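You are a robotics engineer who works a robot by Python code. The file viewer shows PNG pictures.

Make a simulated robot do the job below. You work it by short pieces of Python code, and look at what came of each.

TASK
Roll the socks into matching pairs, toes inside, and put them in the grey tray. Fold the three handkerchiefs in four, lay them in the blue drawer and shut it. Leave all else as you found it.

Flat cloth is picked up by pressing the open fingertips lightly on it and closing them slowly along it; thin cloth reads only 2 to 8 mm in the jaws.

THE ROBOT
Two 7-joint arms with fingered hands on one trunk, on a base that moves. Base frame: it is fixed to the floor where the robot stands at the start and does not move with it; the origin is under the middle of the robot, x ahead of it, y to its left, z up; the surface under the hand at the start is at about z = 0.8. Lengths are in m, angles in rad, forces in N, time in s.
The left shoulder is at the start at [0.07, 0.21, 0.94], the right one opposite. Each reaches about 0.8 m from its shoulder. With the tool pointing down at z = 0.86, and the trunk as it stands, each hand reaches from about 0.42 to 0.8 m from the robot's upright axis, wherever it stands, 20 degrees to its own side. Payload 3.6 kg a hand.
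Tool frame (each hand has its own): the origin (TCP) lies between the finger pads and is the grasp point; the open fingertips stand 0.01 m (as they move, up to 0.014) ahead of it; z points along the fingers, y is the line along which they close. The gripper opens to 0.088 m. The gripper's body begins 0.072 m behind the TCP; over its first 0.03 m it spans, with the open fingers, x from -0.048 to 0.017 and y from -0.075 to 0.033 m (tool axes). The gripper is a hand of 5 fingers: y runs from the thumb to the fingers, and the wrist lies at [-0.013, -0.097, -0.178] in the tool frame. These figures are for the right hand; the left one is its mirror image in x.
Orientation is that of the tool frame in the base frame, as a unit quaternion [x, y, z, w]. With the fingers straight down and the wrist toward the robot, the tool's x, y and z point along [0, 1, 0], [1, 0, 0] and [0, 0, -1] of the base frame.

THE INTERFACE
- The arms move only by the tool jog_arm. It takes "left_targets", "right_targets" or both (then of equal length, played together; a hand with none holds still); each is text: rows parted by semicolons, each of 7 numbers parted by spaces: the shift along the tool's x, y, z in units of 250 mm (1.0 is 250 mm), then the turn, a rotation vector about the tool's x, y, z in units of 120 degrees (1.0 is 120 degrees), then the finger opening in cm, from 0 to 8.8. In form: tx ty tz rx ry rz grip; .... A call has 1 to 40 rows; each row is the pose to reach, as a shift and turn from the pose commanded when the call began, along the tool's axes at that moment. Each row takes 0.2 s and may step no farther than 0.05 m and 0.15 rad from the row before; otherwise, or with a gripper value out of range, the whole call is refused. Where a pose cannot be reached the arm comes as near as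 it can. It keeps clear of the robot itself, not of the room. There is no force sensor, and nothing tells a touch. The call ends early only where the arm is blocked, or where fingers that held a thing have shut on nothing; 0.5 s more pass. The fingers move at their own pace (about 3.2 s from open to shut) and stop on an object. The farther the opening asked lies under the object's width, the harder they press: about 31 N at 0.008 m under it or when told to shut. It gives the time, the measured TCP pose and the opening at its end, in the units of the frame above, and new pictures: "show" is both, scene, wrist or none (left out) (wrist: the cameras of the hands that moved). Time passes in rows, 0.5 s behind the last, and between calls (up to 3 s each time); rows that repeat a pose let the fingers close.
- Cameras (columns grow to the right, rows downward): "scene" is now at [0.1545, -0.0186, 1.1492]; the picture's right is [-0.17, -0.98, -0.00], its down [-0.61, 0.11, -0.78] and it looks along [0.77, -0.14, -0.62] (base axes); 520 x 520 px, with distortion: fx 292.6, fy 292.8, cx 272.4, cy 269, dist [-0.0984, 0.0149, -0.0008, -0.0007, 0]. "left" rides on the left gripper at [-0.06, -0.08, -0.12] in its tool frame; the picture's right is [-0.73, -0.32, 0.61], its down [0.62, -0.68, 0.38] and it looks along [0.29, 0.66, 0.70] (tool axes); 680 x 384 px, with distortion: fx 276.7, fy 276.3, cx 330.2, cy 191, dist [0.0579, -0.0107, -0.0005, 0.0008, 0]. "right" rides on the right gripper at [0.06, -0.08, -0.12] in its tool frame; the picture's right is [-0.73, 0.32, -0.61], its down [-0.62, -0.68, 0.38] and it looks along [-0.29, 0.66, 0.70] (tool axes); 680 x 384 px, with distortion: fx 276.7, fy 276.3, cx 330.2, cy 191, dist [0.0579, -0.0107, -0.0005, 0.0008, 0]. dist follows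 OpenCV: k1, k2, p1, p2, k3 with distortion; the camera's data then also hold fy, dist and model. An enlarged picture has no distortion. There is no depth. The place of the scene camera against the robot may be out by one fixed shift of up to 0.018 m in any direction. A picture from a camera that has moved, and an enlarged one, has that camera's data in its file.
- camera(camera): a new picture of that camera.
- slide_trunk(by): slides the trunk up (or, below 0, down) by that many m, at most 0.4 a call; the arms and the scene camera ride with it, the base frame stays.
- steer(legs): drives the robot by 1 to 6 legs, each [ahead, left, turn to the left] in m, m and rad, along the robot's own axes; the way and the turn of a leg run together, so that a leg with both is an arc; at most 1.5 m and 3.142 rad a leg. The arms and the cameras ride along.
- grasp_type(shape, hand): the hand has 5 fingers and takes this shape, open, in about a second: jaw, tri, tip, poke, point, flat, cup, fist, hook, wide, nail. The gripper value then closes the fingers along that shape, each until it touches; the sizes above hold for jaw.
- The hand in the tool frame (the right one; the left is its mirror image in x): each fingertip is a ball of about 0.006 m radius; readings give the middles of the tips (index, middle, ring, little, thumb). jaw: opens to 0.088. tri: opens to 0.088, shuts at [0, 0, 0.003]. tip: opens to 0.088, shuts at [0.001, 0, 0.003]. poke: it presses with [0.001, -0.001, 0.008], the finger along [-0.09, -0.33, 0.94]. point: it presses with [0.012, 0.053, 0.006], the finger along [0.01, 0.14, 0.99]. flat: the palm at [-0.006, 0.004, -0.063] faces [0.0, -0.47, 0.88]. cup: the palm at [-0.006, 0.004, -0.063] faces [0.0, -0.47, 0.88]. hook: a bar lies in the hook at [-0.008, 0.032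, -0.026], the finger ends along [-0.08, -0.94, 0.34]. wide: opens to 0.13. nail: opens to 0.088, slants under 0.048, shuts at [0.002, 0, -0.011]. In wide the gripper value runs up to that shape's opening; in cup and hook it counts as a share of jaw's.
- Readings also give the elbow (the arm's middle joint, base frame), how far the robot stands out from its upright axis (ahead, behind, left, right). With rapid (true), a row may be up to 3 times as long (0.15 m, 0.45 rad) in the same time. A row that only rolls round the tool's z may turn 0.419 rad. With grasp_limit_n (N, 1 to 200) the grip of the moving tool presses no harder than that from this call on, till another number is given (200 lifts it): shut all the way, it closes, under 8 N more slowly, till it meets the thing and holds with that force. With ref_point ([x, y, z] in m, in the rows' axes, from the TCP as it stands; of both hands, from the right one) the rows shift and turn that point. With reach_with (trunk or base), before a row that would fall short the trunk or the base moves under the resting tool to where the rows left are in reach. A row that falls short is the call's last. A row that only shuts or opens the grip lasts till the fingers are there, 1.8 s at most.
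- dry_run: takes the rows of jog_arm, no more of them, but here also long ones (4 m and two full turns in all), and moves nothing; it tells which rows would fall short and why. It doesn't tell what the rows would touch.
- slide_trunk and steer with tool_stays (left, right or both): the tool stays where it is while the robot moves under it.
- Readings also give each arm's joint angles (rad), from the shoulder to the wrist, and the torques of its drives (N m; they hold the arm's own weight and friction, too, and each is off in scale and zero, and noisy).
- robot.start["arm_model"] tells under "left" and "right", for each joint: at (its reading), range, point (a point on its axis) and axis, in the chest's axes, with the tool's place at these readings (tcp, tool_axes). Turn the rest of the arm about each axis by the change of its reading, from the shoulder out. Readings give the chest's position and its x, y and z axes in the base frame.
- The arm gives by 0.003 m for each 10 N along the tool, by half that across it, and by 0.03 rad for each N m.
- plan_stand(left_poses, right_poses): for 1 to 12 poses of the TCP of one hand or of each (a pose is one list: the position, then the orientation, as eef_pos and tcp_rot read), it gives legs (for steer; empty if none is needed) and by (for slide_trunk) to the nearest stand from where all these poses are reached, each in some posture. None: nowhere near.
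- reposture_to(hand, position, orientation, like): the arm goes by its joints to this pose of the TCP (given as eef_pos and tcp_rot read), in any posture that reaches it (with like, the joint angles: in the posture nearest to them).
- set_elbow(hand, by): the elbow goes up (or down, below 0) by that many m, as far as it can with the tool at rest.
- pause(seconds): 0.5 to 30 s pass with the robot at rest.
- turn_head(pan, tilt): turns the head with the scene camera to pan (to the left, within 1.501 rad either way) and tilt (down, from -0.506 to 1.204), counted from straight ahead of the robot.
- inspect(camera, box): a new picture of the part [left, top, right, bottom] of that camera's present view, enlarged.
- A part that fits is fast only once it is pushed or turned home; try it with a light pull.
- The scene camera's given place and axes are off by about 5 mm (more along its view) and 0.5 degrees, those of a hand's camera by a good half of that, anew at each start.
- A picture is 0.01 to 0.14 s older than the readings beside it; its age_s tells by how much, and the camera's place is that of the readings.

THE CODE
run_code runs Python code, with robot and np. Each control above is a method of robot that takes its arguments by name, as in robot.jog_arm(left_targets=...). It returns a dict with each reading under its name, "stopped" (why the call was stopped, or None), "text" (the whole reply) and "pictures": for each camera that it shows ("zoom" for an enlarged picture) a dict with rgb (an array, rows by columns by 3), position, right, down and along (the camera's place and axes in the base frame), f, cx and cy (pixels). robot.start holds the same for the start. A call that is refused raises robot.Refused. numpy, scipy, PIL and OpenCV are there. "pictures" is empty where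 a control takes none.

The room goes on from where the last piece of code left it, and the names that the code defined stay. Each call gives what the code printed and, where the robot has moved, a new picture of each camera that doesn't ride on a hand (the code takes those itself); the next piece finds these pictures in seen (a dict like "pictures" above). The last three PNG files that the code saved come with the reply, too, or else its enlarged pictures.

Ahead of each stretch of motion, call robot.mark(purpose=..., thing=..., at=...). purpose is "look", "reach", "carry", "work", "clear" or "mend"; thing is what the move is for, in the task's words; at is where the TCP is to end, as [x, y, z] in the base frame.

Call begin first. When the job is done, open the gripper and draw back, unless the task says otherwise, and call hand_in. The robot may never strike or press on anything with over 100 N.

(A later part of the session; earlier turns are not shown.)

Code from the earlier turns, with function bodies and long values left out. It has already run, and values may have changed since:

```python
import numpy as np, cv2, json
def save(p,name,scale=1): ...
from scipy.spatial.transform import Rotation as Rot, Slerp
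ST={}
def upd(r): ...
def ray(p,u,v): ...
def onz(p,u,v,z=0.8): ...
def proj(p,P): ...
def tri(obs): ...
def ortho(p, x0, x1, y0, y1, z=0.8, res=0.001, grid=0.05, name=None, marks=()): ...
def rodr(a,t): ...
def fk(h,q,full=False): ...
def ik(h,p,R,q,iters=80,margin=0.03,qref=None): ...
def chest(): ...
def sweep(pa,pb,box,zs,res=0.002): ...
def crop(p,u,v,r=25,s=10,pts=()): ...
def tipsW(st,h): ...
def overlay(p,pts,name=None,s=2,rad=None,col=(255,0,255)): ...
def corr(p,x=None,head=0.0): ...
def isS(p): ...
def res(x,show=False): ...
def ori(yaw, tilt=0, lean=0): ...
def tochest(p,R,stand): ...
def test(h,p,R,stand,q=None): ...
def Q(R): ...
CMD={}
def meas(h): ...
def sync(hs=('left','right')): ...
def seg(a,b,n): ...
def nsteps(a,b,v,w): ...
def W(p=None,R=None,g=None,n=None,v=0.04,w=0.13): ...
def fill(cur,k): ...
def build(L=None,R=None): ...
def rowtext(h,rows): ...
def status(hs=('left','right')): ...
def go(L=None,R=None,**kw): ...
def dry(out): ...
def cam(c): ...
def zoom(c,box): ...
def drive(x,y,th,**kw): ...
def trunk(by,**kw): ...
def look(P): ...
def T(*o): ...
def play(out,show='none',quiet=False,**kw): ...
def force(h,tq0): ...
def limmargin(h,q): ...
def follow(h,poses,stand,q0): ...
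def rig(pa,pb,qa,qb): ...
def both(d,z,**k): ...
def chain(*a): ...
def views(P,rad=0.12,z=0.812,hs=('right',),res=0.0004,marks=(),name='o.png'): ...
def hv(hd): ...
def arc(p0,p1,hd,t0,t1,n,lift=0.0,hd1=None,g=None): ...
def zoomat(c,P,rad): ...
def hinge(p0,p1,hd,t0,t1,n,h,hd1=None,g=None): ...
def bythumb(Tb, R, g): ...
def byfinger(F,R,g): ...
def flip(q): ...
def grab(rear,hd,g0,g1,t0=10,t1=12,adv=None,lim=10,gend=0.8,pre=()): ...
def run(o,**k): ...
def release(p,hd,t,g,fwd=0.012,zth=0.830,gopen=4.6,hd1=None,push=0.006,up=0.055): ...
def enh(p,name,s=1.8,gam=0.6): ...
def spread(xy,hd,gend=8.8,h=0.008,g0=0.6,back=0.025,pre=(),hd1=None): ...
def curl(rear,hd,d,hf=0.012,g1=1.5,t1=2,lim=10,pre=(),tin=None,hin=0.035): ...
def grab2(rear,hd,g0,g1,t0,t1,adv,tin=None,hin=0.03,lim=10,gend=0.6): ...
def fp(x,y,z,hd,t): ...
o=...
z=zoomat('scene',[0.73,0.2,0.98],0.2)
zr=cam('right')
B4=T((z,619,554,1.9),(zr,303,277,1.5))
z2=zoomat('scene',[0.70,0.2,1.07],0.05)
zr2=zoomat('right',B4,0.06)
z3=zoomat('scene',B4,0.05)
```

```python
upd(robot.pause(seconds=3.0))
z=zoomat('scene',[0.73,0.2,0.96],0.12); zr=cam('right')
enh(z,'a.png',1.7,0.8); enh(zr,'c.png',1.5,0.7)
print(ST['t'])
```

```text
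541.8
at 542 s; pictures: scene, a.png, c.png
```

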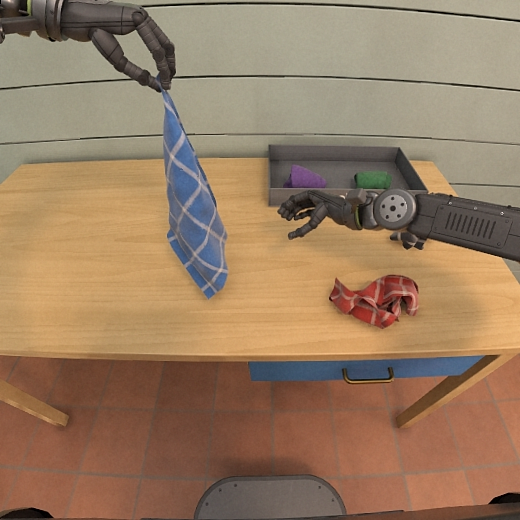

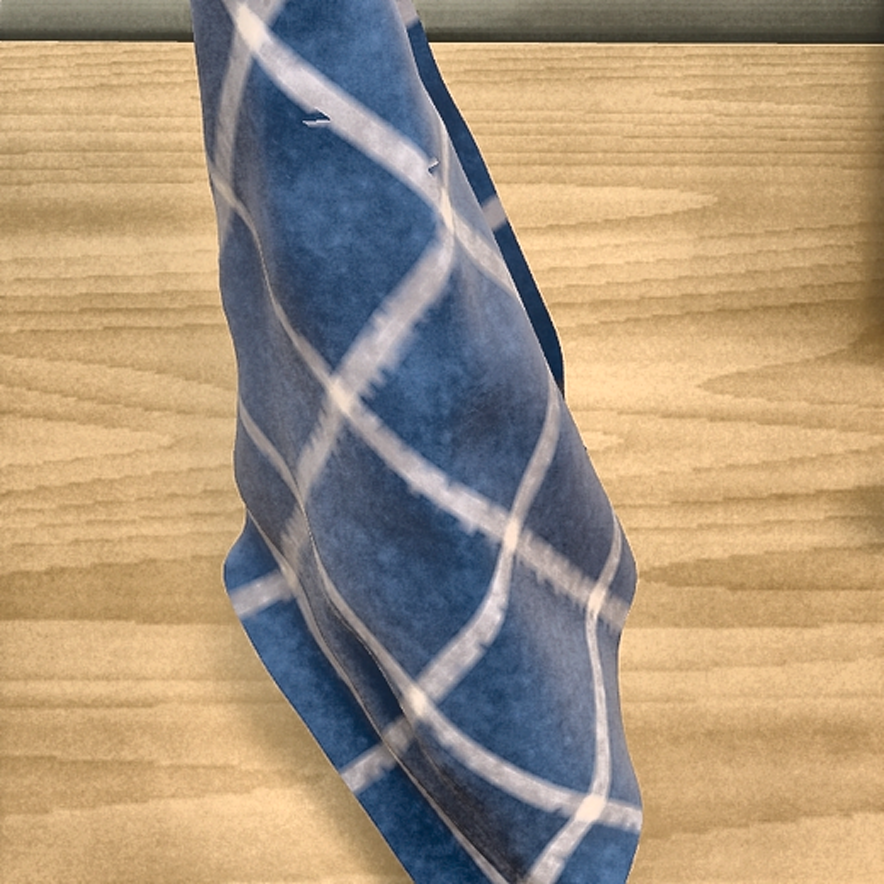

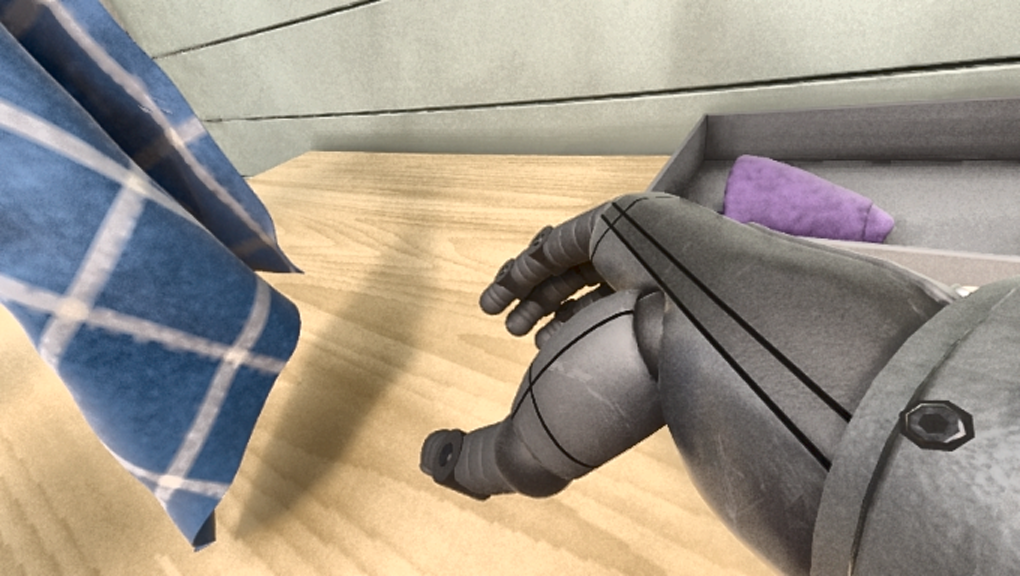

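```python
zb=zoomat('scene',[0.73,0.2,0.96],0.12); zrb=cam('right')
enh(zb,'a.png',1.7,0.8); enh(zrb,'c.png',1.5,0.7)
```

```text
at 542 s; pictures: a.png, c.png
```

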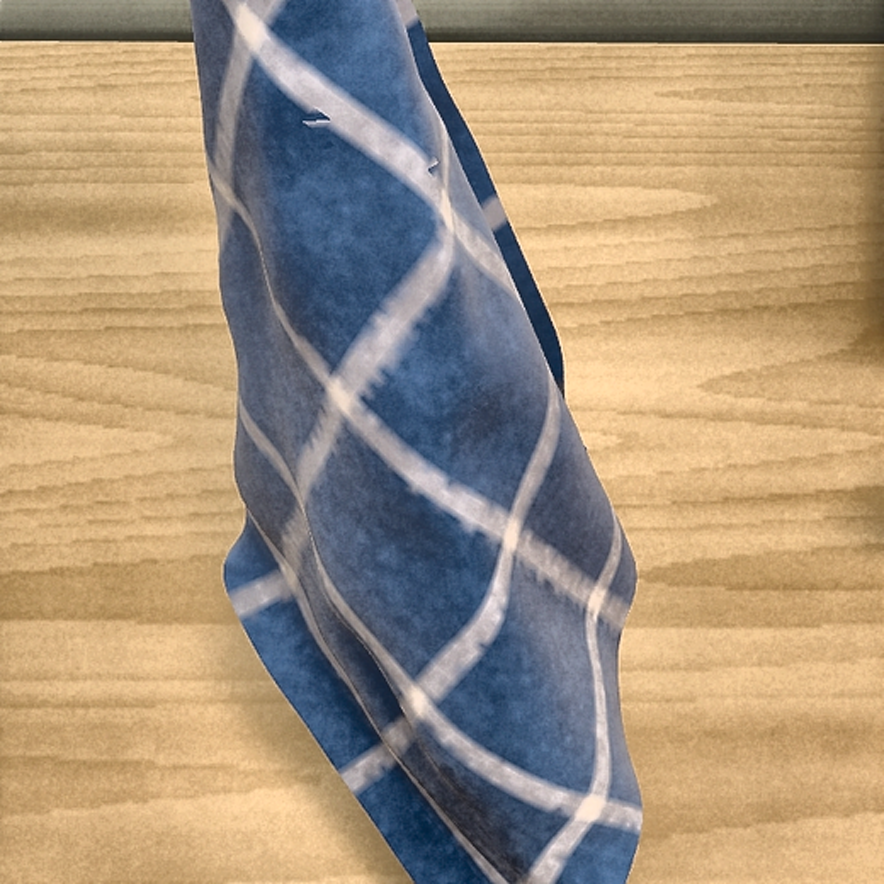

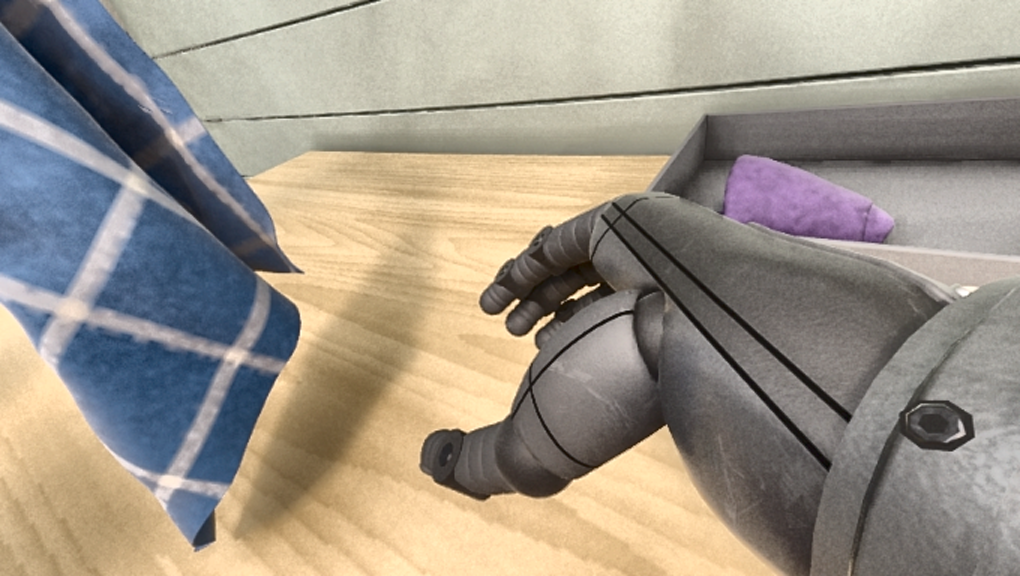

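```python
print('B4'); B4=T((zb,586,448,1.7),(zrb,303,273,1.5))
print('stripe 19.5 at edge'); T((zb,508,212,1.7),(zrb,201,127,1.5))
print('near roll'); T((zb,636,570,1.7),(zrb,300,320,1.5))
PG=B4+np.array([-0.008,0.015,0.018]); RG=ori(22,0,70)
robot.mark(purpose='reach',thing='blue handkerchief, second corner',at=list(map(float,PG)))
o=build(R=[W(PG-0.05*RG[:,2],RG,3.4,v=0.03),W(PG-0.03*RG[:,2],v=0.015)])
run(o,show='wrist')
z=zoomat('scene',PG,0.08); zr=zoomat('right',PG,0.05)
enh(z,'a.png',1.5,0.8); enh(zr,'c.png',1.5,0.7); print(tipsW(ST,'right').round(3))
```

```text
B4
[0.76   0.1701 0.9365] [0.9 0.9]
stripe 19.5 at edge
[0.7597 0.1802 1.0149] [0.2 0.2]
near roll
[0.737  0.1586 0.9169] [4.8 4.8]
right p [0.7615 0.1585 0.965 ] err mm [-1.1 -0.5  0.2] 0.2deg w 0.0352 q [ 1.28  0.41 -1.39  1.24  2.39 -0.56  0.18] elb [0.501, -0.217, 1.032]
[[0.781 0.171 0.968]
 [0.783 0.166 0.956]
 [0.785 0.16  0.943]
 [0.793 0.148 0.934]
 [0.739 0.152 0.964]]
at 544 s; pictures: scene, a.png, c.png
```

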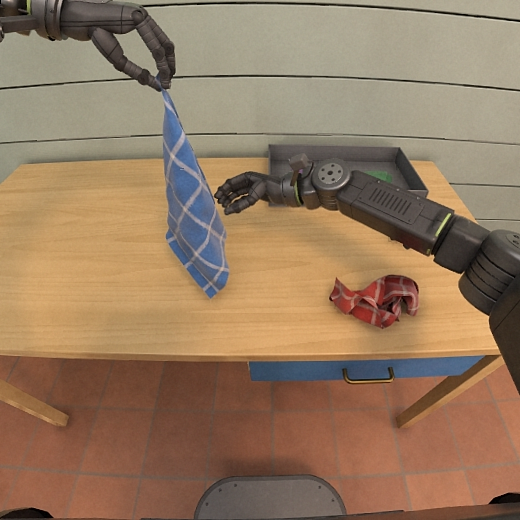

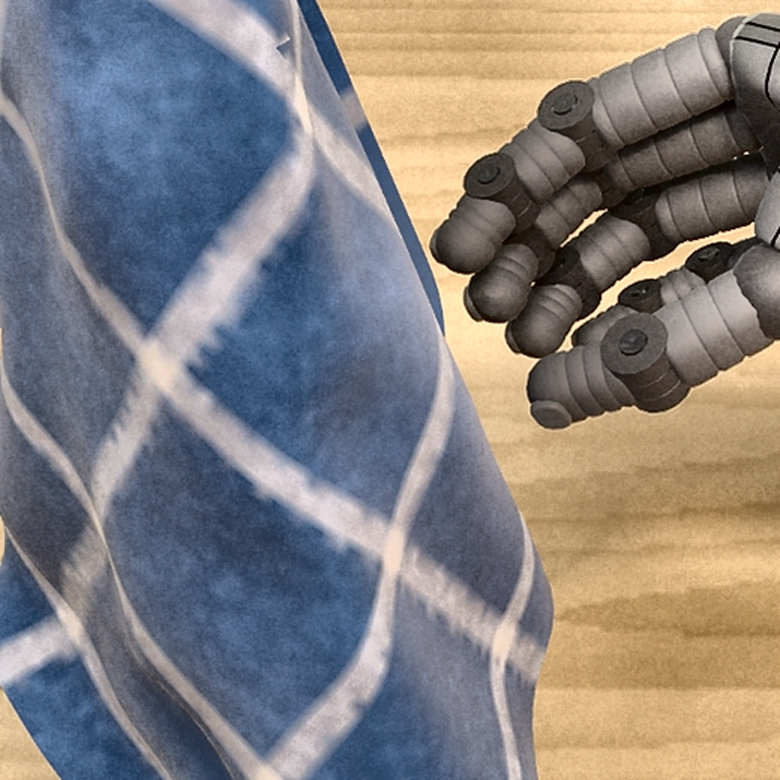

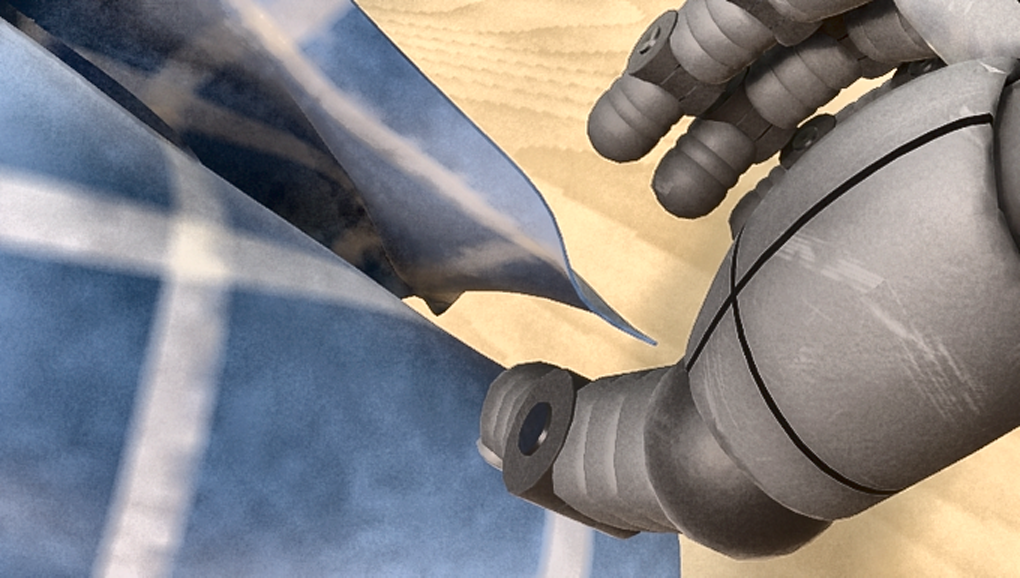

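```python
print('tip'); tB=T((zrb,303,273,1.5),(zr,656,344,1.5))
print('stripe19.5 edge');T((zb,508,212,1.7),(zrb,201,127,1.5)); T((z,362,103,1.5),(zr,352,0,1.5))
print('cross'); cB=T((zr2,390,182,1.5),(zr,522,243,1.5))
print('B1?',[np.round(ray(zr,440/1.5,315/1.5)[0]+d*ray(zr,440/1.5,315/1.5)[1],3) for d in (0.17,0.2,0.23)])
overlay(zr,[PG,PG+[0.01,0,0],PG+[0,0.01,0],B4],'a.png',1.5)
print(PG)
```

```text
tip
[0.761  0.1717 0.9346] [0.7 0.7]
stripe19.5 edge
[0.7597 0.1802 1.0149] [0.2 0.2]
[0.7639 0.1842 1.0125] [2.3 2.3]
cross
[0.7595 0.1889 0.9571] [0.5 0.5]
B1? [array([0.741, 0.181, 0.965]), array([0.744, 0.206, 0.948]), array([0.748, 0.23 , 0.931])]
[0.752  0.1851 0.9545]
at 544 s; pictures: a.png
```

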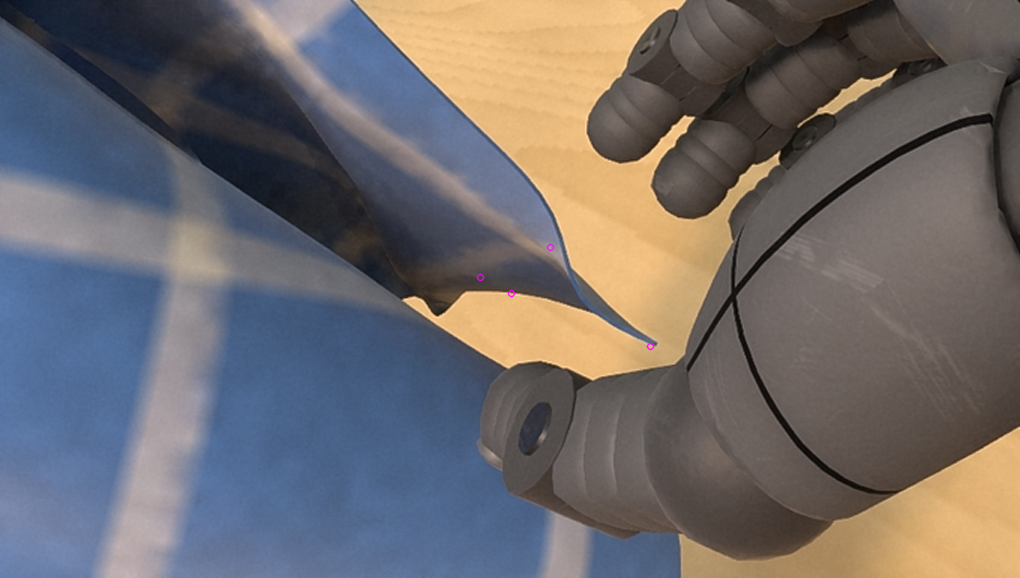

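```python
PG=np.array([0.7605,0.187,0.958]); RG=ori(18,0,70)
o=build(R=[W(PG,RG,2.4,v=0.01),W(g=0.0,n=5),W(n=1)])
run(o,show='wrist',grasp_limit_n=12)
z=zoomat('scene',PG,0.08); zr=zoomat('right',PG,0.05)
enh(z,'a.png',1.5,0.8); enh(zr,'c.png',1.5,0.7); print(tipsW(ST,'right').round(3))
```

```text
right p [0.7594 0.1864 0.9584] err mm [-1.1 -0.6  0.4] 0.1deg w 0.0 q [ 1.3   0.39 -1.46  1.3   2.32 -0.4   0.3 ] elb [0.506, -0.208, 1.035]
[[0.762 0.193 0.96 ]
 [0.761 0.187 0.949]
 [0.759 0.18  0.936]
 [0.766 0.166 0.928]
 [0.755 0.187 0.956]]
at 548 s; pictures: scene, a.png, c.png
```

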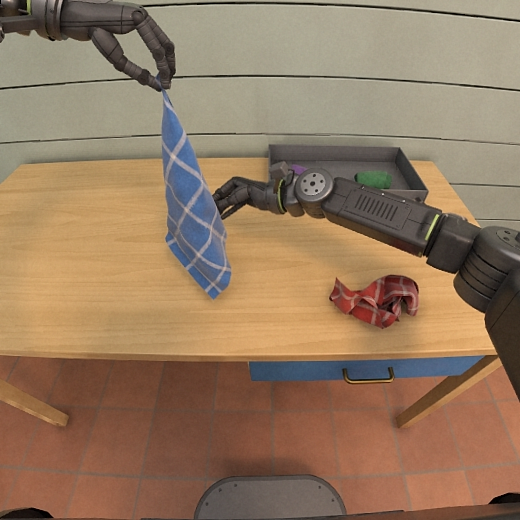

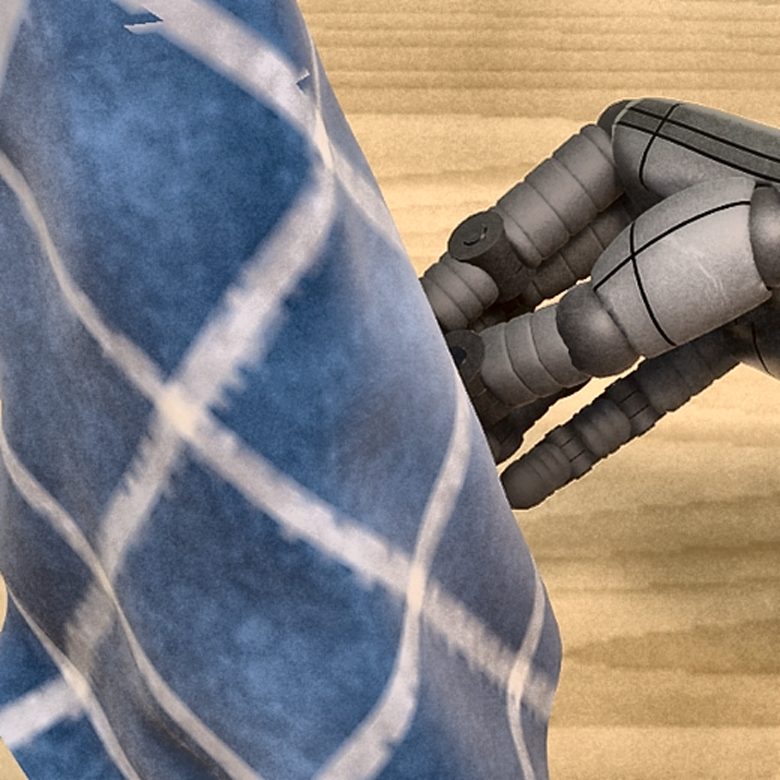

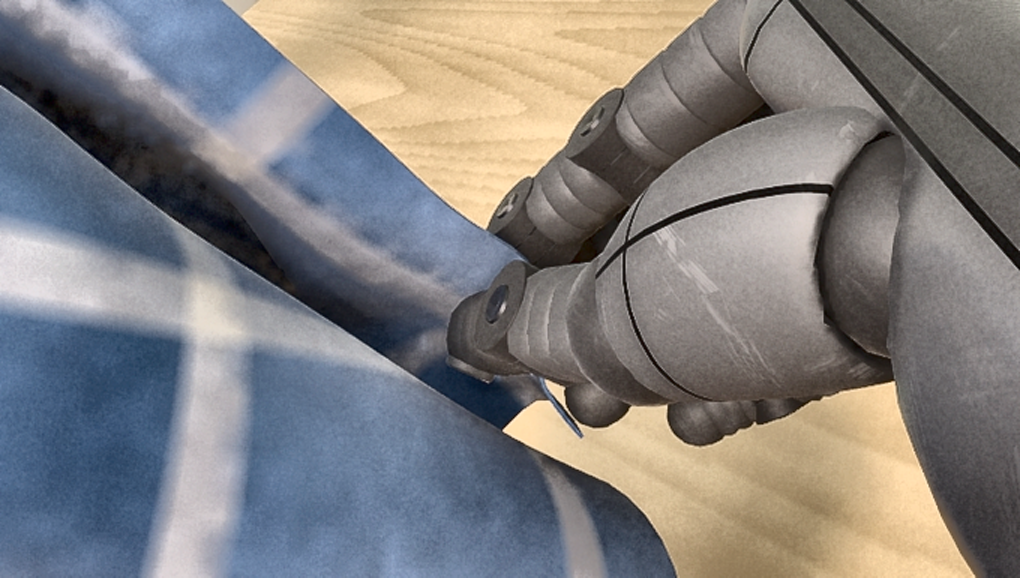

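```python
robot.mark(purpose='work',thing='blue handkerchief',at=[0.76,0.15,0.965])
o=build(R=[W(PG+[0.002,-0.035,0.008],v=0.009)])
run(o,show='wrist')
z=zoomat('scene',CMD['right'][0],0.08); zr=zoomat('right',CMD['right'][0],0.05)
enh(z,'a.png',1.5,0.8); enh(zr,'c.png',1.5,0.7); print(np.round(ST['right_fingertips'],4).tolist())
```

```text
right p [0.762  0.1514 0.9666] err mm [-0.5 -0.6  0.6] 0.1deg w 0.0 q [ 1.29  0.46 -1.42  1.32  2.33 -0.47  0.28] elb [0.497, -0.231, 1.035]
[[0.0036, 0.0048, 0.0039], [-0.0088, 0.0022, 0.0034], [-0.0229, -0.0022, 0.0015], [-0.0357, -0.0001, -0.0103], [-0.0015, -0.0041, 0.0031]]
at 549 s; pictures: scene, a.png, c.png
```

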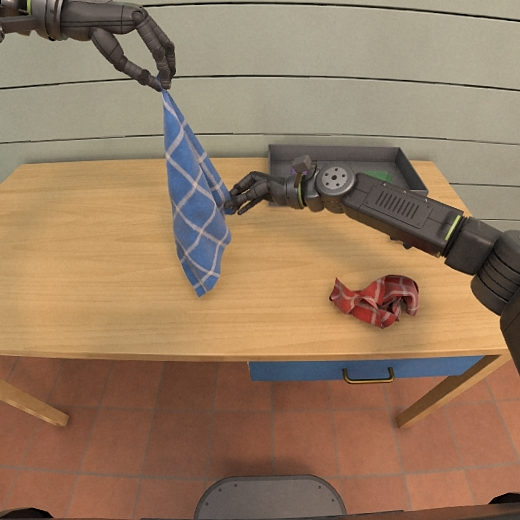

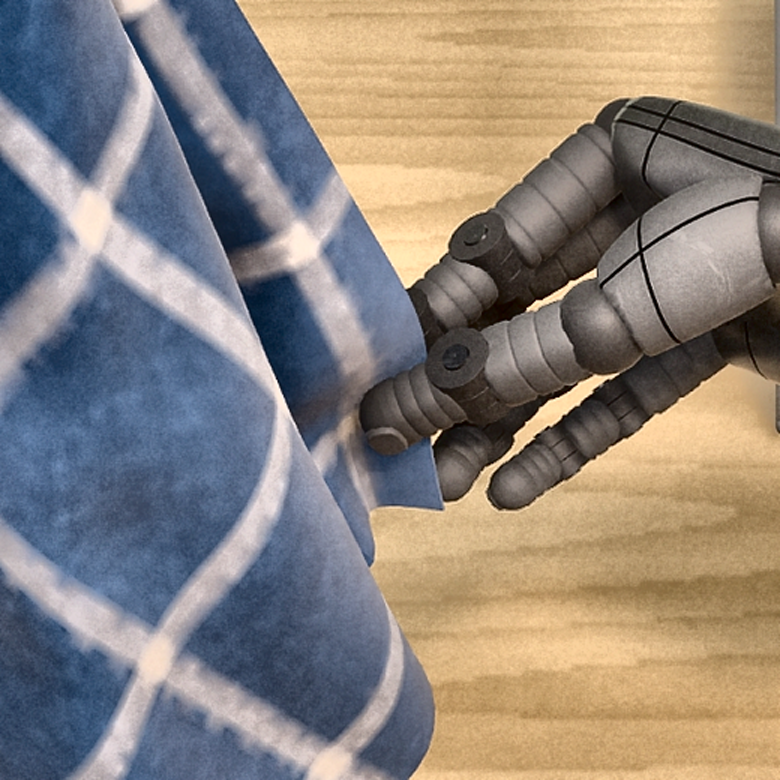

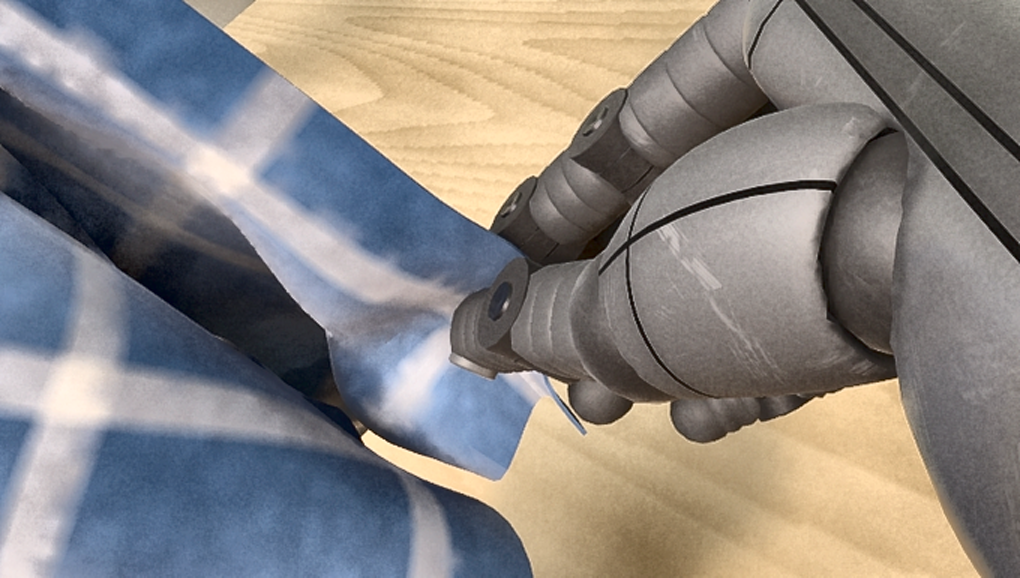

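```python
def twohand(keys,nper=None):
    pass
pl0,pr0=CMD['left'][0].copy(),CMD['right'][0].copy()
c0=(pl0+pr0)/2; d0=pl0-pr0; c1=np.array([0.66,0.18,1.09]); d1=0.228*hv(87)
Ls=[];Rs=[]; N=12
slL=Slerp([0,1],Rot.from_matrix([CMD['left'][1],ori(-100,40)])); slR=Slerp([0,1],Rot.from_matrix([CMD['right'][1],ori(15,10,25)]))
for s in np.arange(1,N+1)/N:
    e=(1-np.cos(np.pi*s))/2; d=d0*(1-e)+d1*e; d*=(np.linalg.norm(d0)*(1-e)+0.228*e)/np.linalg.norm(d); c=c0+(c1-c0)*e
    Ls.append(W(c+d/2,slL(e).as_matrix(),w=0.149)); Rs.append(W(c-d/2,slR(e).as_matrix(),w=0.149))
robot.mark(purpose='work',thing='blue handkerchief',at=list(map(float,c1-d1/2)))
run(build(L=Ls,R=Rs),show='wrist')
upd(robot.pause(seconds=1.0))
z=zoomat('scene',[0.66,0.18,0.98],0.22); zr=cam('right'); zl=cam('left')
enh(z,'a.png',1.9,0.8); enh(zl,'b.png',1.3,0.7); enh(zr,'c.png',1.3,0.7)
```

```text
left p [0.6643 0.2949 1.0899] err mm [-1.7  1.1 -0.1] 0.2deg w 0.0048 q [ 1.58  1.06 -1.41  1.4   2.86 -1.4  -1.36] elb [0.428, 0.558, 1.117]
right p [0.6531 0.0659 1.0899] err mm [-0.9 -0.3 -0.1] 0.4deg w 0.0 q [ 2.46  0.66 -2.22  2.08  1.51 -0.47  1.39] elb [0.393, -0.284, 1.299]
at 553 s; pictures: scene, a.png, b.png, c.png
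```

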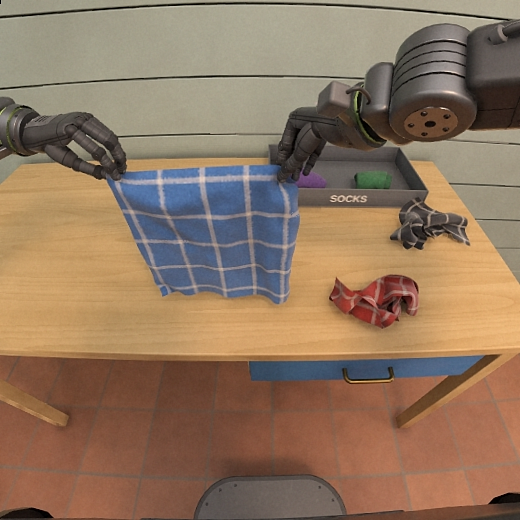

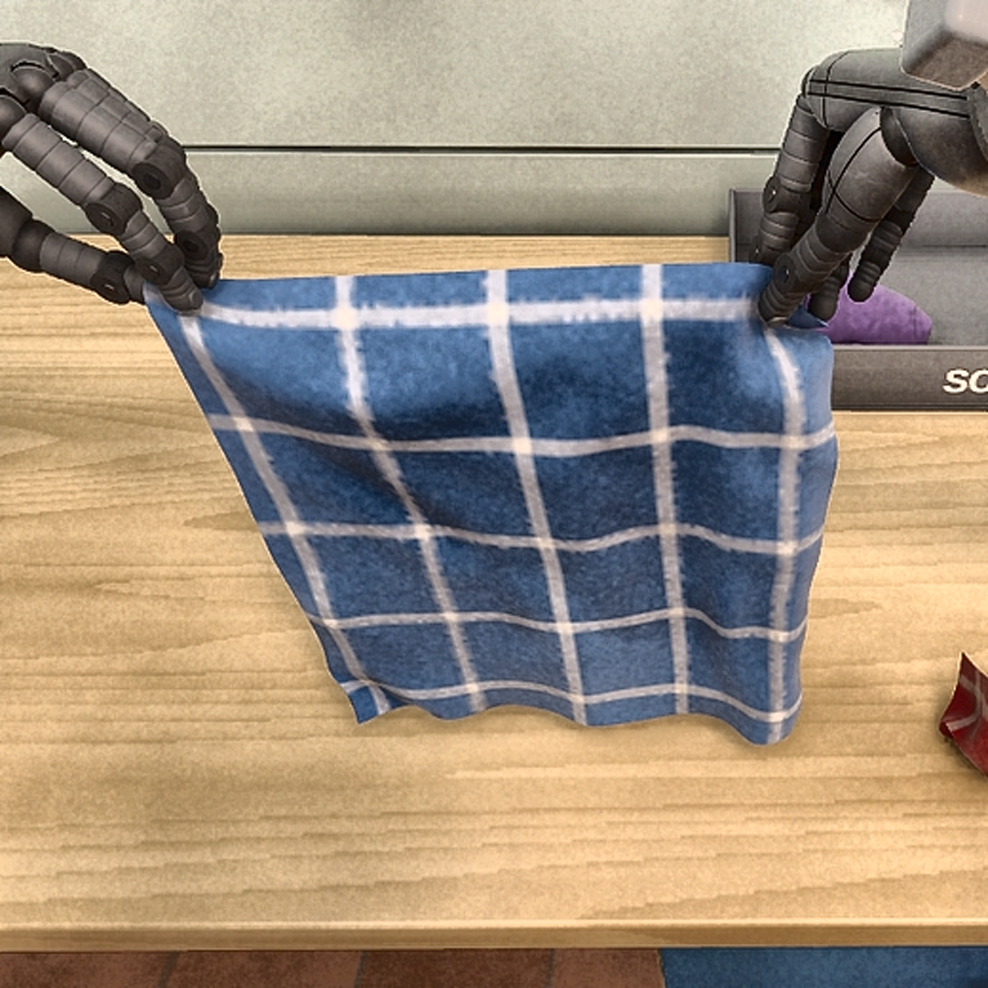

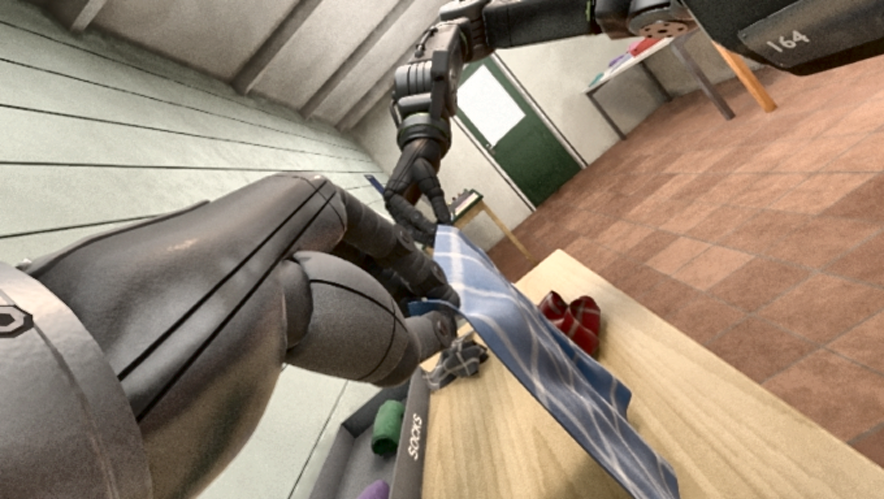

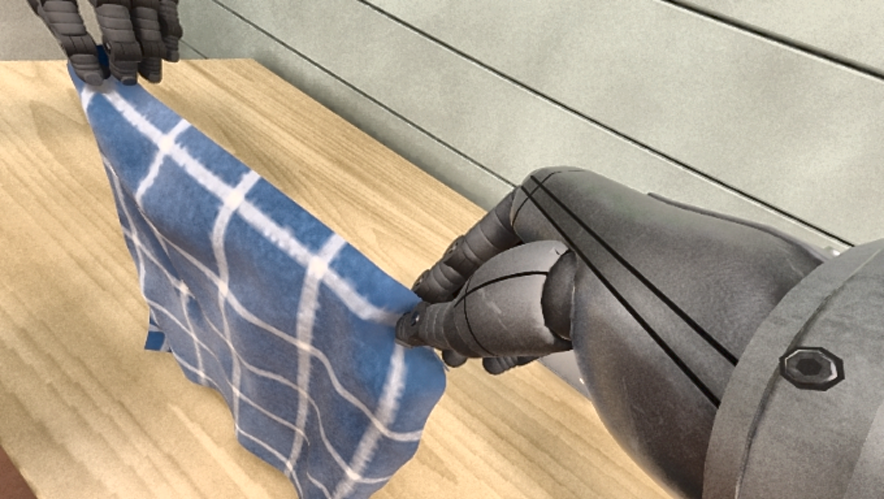

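```python
def pair(c,hd,d,RL,RR,**k):
    c=np.array(c,float); return W(c+d/2*hv(hd),RL,**k),W(c-d/2*hv(hd),RR,**k)
def pairs(keys):
    return build(L=[k[0] for k in keys],R=[k[1] for k in keys])
yc=0.18; D=0.229
RLa=ori(-95,40); RRa=ori(20,10,28); RRb=ori(25,5,30)
keys=[pair([0.73,yc-0.002,1.085],87,D,RLa,RRa,v=0.025),pair([0.79,yc-0.005,1.075],87,D,RLa,RRa,v=0.02),pair([0.80,yc-0.005,1.065],87,D,RLa,RRa,v=0.012),
      pair([0.775,yc-0.004,1.045],87,D,RLa,RRa,v=0.017),pair([0.72,yc-0.001,1.005],87,D,RLa,RRa,v=0.02),pair([0.65,yc+0.002,0.96],87,D,RLa,RRb,v=0.02),pair([0.575,yc+0.006,0.925],87,D,RLa,RRb,v=0.02)]
robot.mark(purpose='work',thing='blue handkerchief, lay out',at=[0.57,0.07,0.925])
o=pairs(keys); run(o,show='wrist')
z=zoomat('scene',[0.66,0.18,0.85],0.2); zr=cam('right'); zl=cam('left')
enh(z,'a.png',1.9,0.8); enh(zl,'b.png',1.3,0.7); enh(zr,'c.png',1.3,0.7)
```

```text
left hand would fall short: row 2, 3, 4, 5, 6, 7, 8, 9, 10, 11, 12, 13, 14 (row 2: joint 5, 6 at its end (1 is at the shoulder); short by 0.013 m and 0.0 rad; another posture of the arm reaches the last pose; with reach_with the robot looks for a place from which the rows are in reach)
left fingertips at the last pose, as now bent (base frame): [[0.574, 0.293, 0.928], [0.588, 0.292, 0.929], [0.603, 0.296, 0.928], [0.616, 0.3, 0.936], [0.58, 0.303, 0.924]]
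right fingertips at the last pose, as now bent (base frame): [[0.57, 0.077, 0.923], [0.573, 0.066, 0.918], [0.575, 0.053, 0.912], [0.584, 0.039, 0.916], [0.564, 0.07, 0.921]]
Traceback (most recent call last):
  File "code148", line 10, in <module>
    o=pairs(keys); run(o,show='wrist')
                   ~~~^^^^^^^^^^^^^^^^
  File "code39", line 3, in run
    if 'every row' not in r['text']: print(r['text']); raise RuntimeError('reach')
                                                       ^^^^^^^^^^^^^^^^^^^^^^^^^^^
RuntimeError: reach
at 553 s; pictures: scene
```

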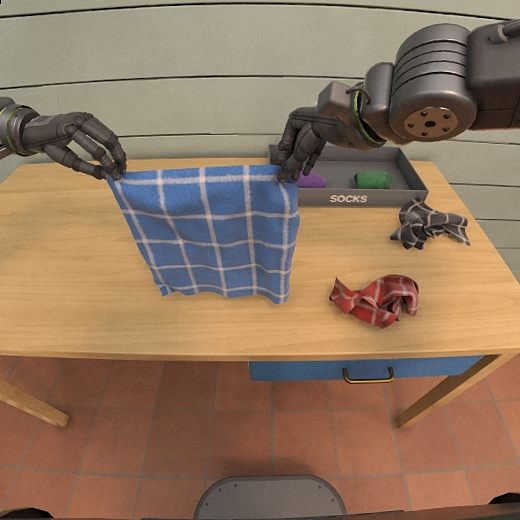

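```python
RLa=ori(-72,32,12); RLb=ori(-90,38)
keys=[pair([0.71,yc-0.002,1.085],87,D,RLa,RRa,v=0.025),pair([0.775,yc-0.005,1.075],87,D,RLa,RRa,v=0.022),pair([0.79,yc-0.005,1.065],87,D,RLa,RRa,v=0.012),
      pair([0.77,yc-0.004,1.045],87,D,RLa,RRa,v=0.017),pair([0.72,yc-0.001,1.005],87,D,RLa,RRa,v=0.02),pair([0.65,yc+0.002,0.96],87,D,RLb,RRb,v=0.02),pair([0.575,yc+0.006,0.925],87,D,RLb,RRb,v=0.02)]
o=pairs(keys); run(o,show='wrist')
z=zoomat('scene',[0.66,0.18,0.85],0.2); zr=cam('right'); zl=cam('left')
enh(z,'a.png',1.9,0.8); enh(zl,'b.png',1.3,0.7); enh(zr,'c.png',1.3,0.7)
```

```text
left p [0.5802 0.3009 0.9248] err mm [-0.8  0.6 -0.2] 0.2deg w 0.0048 q [ 0.93  1.38 -1.18  1.87  2.77 -1.02 -1.65] elb [0.331, 0.605, 1.069]
right p [0.5677 0.0706 0.9246] err mm [-1.3 -1.1 -0.4] 0.3deg w 0.0 q [ 1.84  0.86 -2.05  2.33  0.81 -0.52  1.6 ] elb [0.43, -0.333, 1.156]
at 561 s; pictures: scene, a.png, b.png, c.png
```

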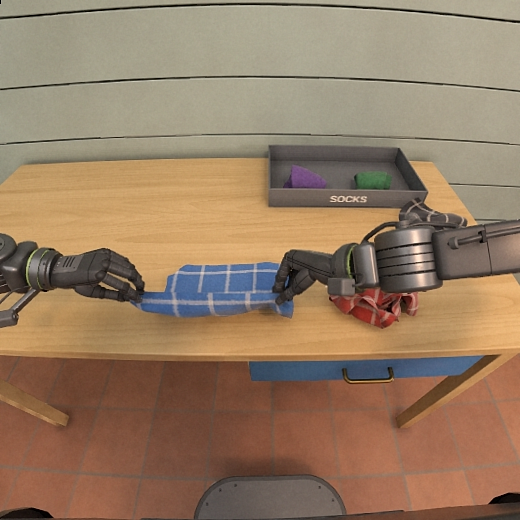

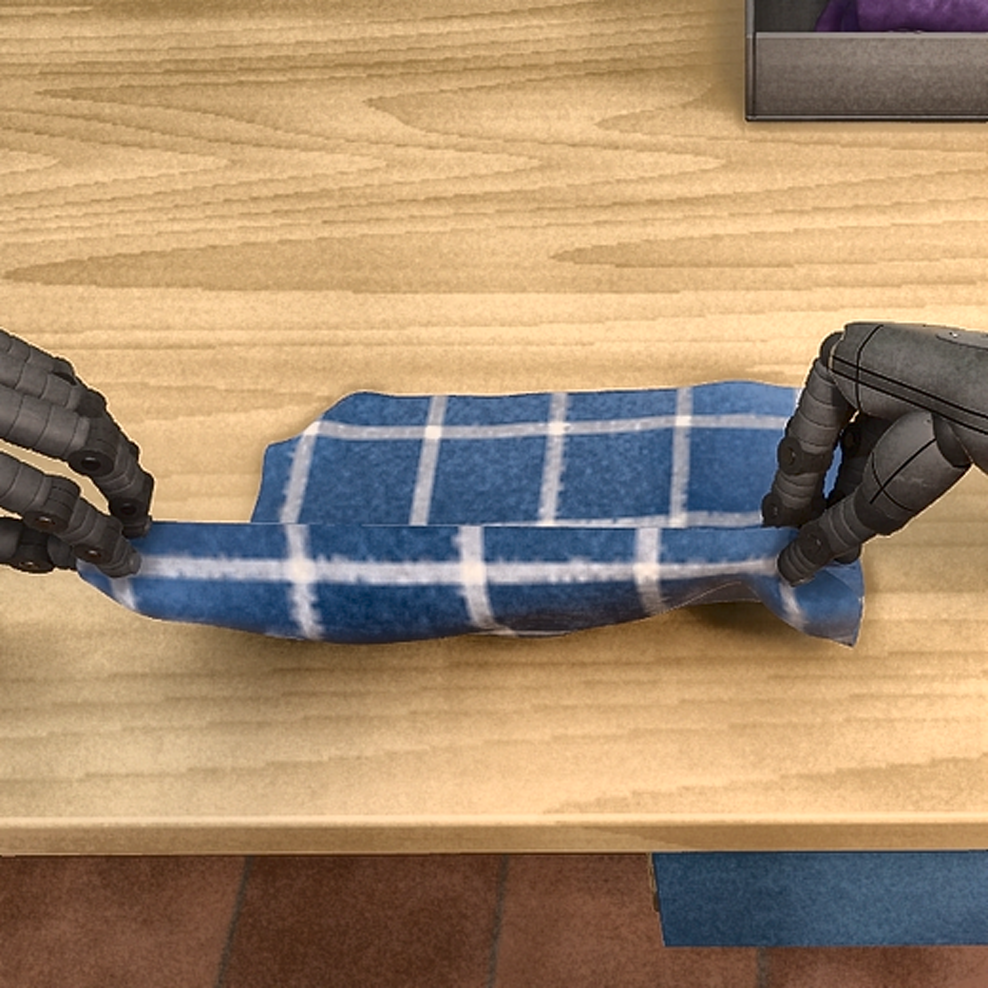

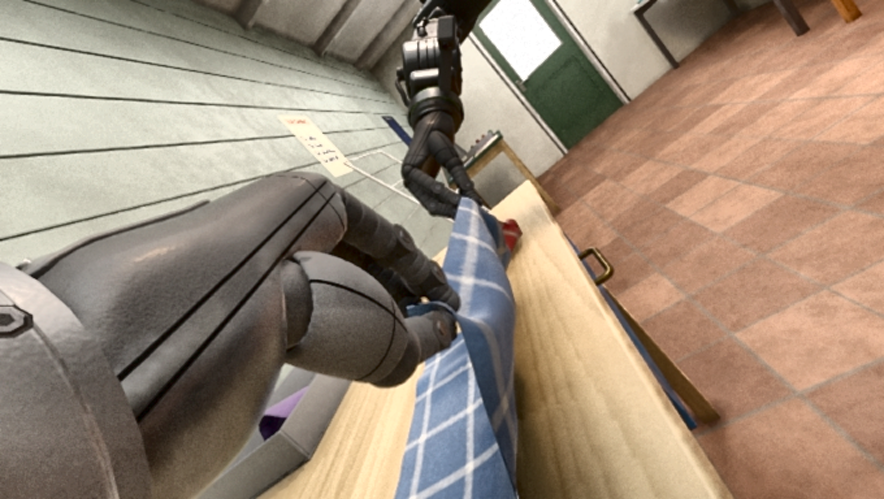

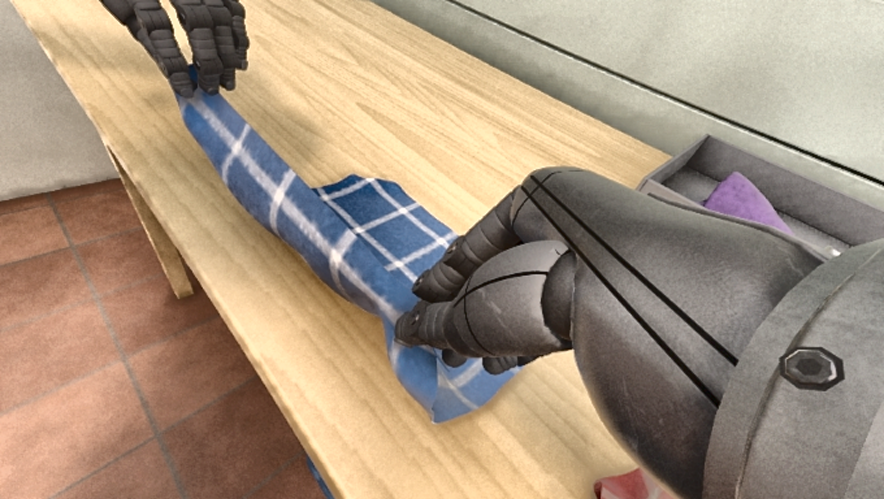

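```python
z=zoomat('scene',[0.72,0.27,0.805],0.06); enh(z,'a.png',1.5,0.8)
zr=zoomat('right',[0.72,0.27,0.805],0.07); enh(zr,'b.png',1.4,0.8)
p=zoomat('scene',[0.68,0.17,0.805],0.2); ortho(p,0.53,0.81,-0.02,0.36,z=0.805,res=0.0004,grid=0.02,name='c.png');
```

```text
at 561 s; pictures: a.png, b.png, c.png
```

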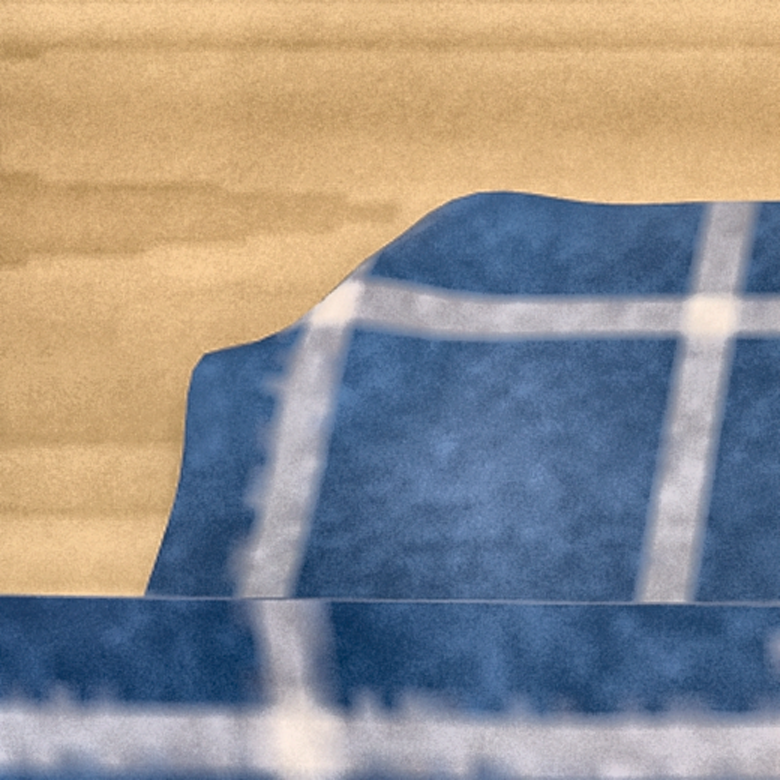

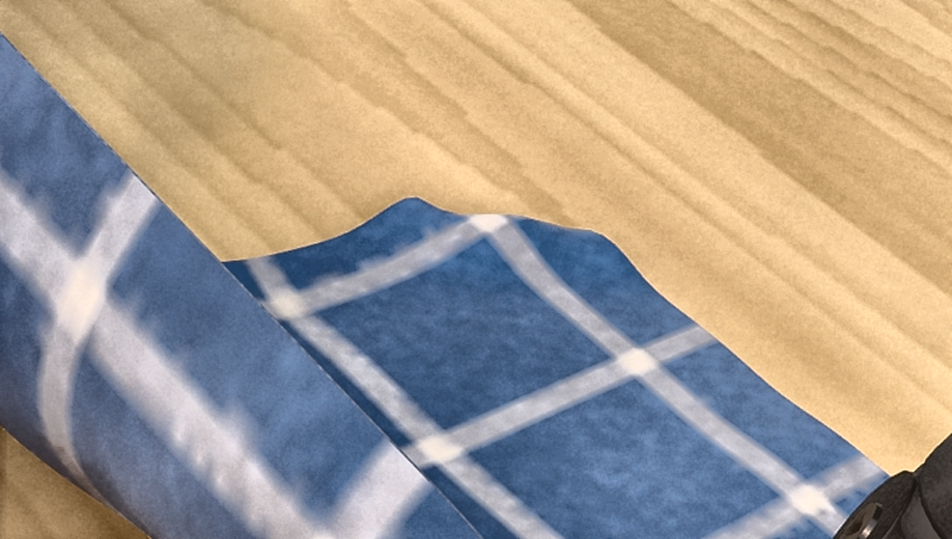

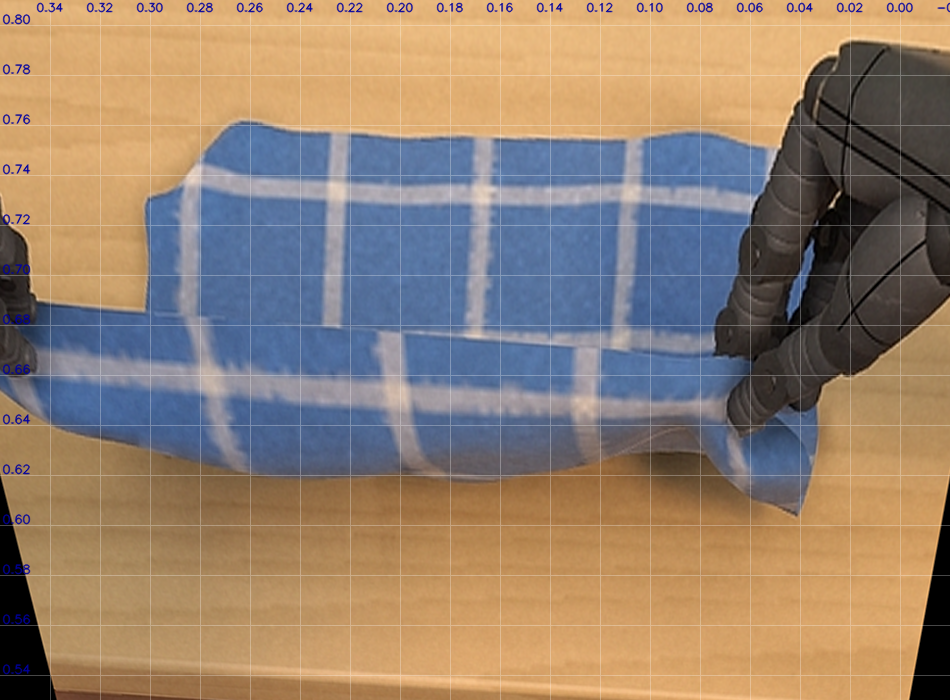

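```python
RL1=ori(-90,35); RR1=ori(25,-5,25); RR2=ori(25,-15,20); D=0.231
keys=[pair([0.615,0.179,0.918],87.5,D,RL1,RR1,v=0.02),pair([0.665,0.173,0.903],87.5,D,RL1,RR1,v=0.018),pair([0.70,0.169,0.875],87.5,D,RL1,RR2,v=0.015),
      pair([0.724,0.167,0.847],87.5,D,RL1,RR2,v=0.013),pair([0.733,0.167,0.829],87.5,D,RL1,RR2,v=0.01)]
robot.mark(purpose='work',thing='blue handkerchief, first fold',at=[0.728,0.052,0.829])
o=pairs(keys); run(o,show='wrist')
z=zoomat('scene',[0.68,0.17,0.81],0.2); zr=cam('right'); zl=cam('left')
enh(z,'a.png',1.9,0.8); enh(zl,'b.png',1.3,0.7); enh(zr,'c.png',1.3,0.7)
```

```text
left p [0.7375 0.2827 0.8293] err mm [-0.5  0.3  0.3] 0.2deg w 0.0048 q [ 1.04  0.75 -1.22  0.94  2.58 -1.31 -1.74] elb [0.466, 0.493, 0.998]
right p [0.7263 0.0507 0.8287] err mm [-1.7 -0.9 -0.3] 0.1deg w 0.0 q [ 1.66  0.43 -2.04  1.39  1.88 -0.68  0.5 ] elb [0.51, -0.224, 1.123]
at 565 s; pictures: scene, a.png, b.png, c.png
```

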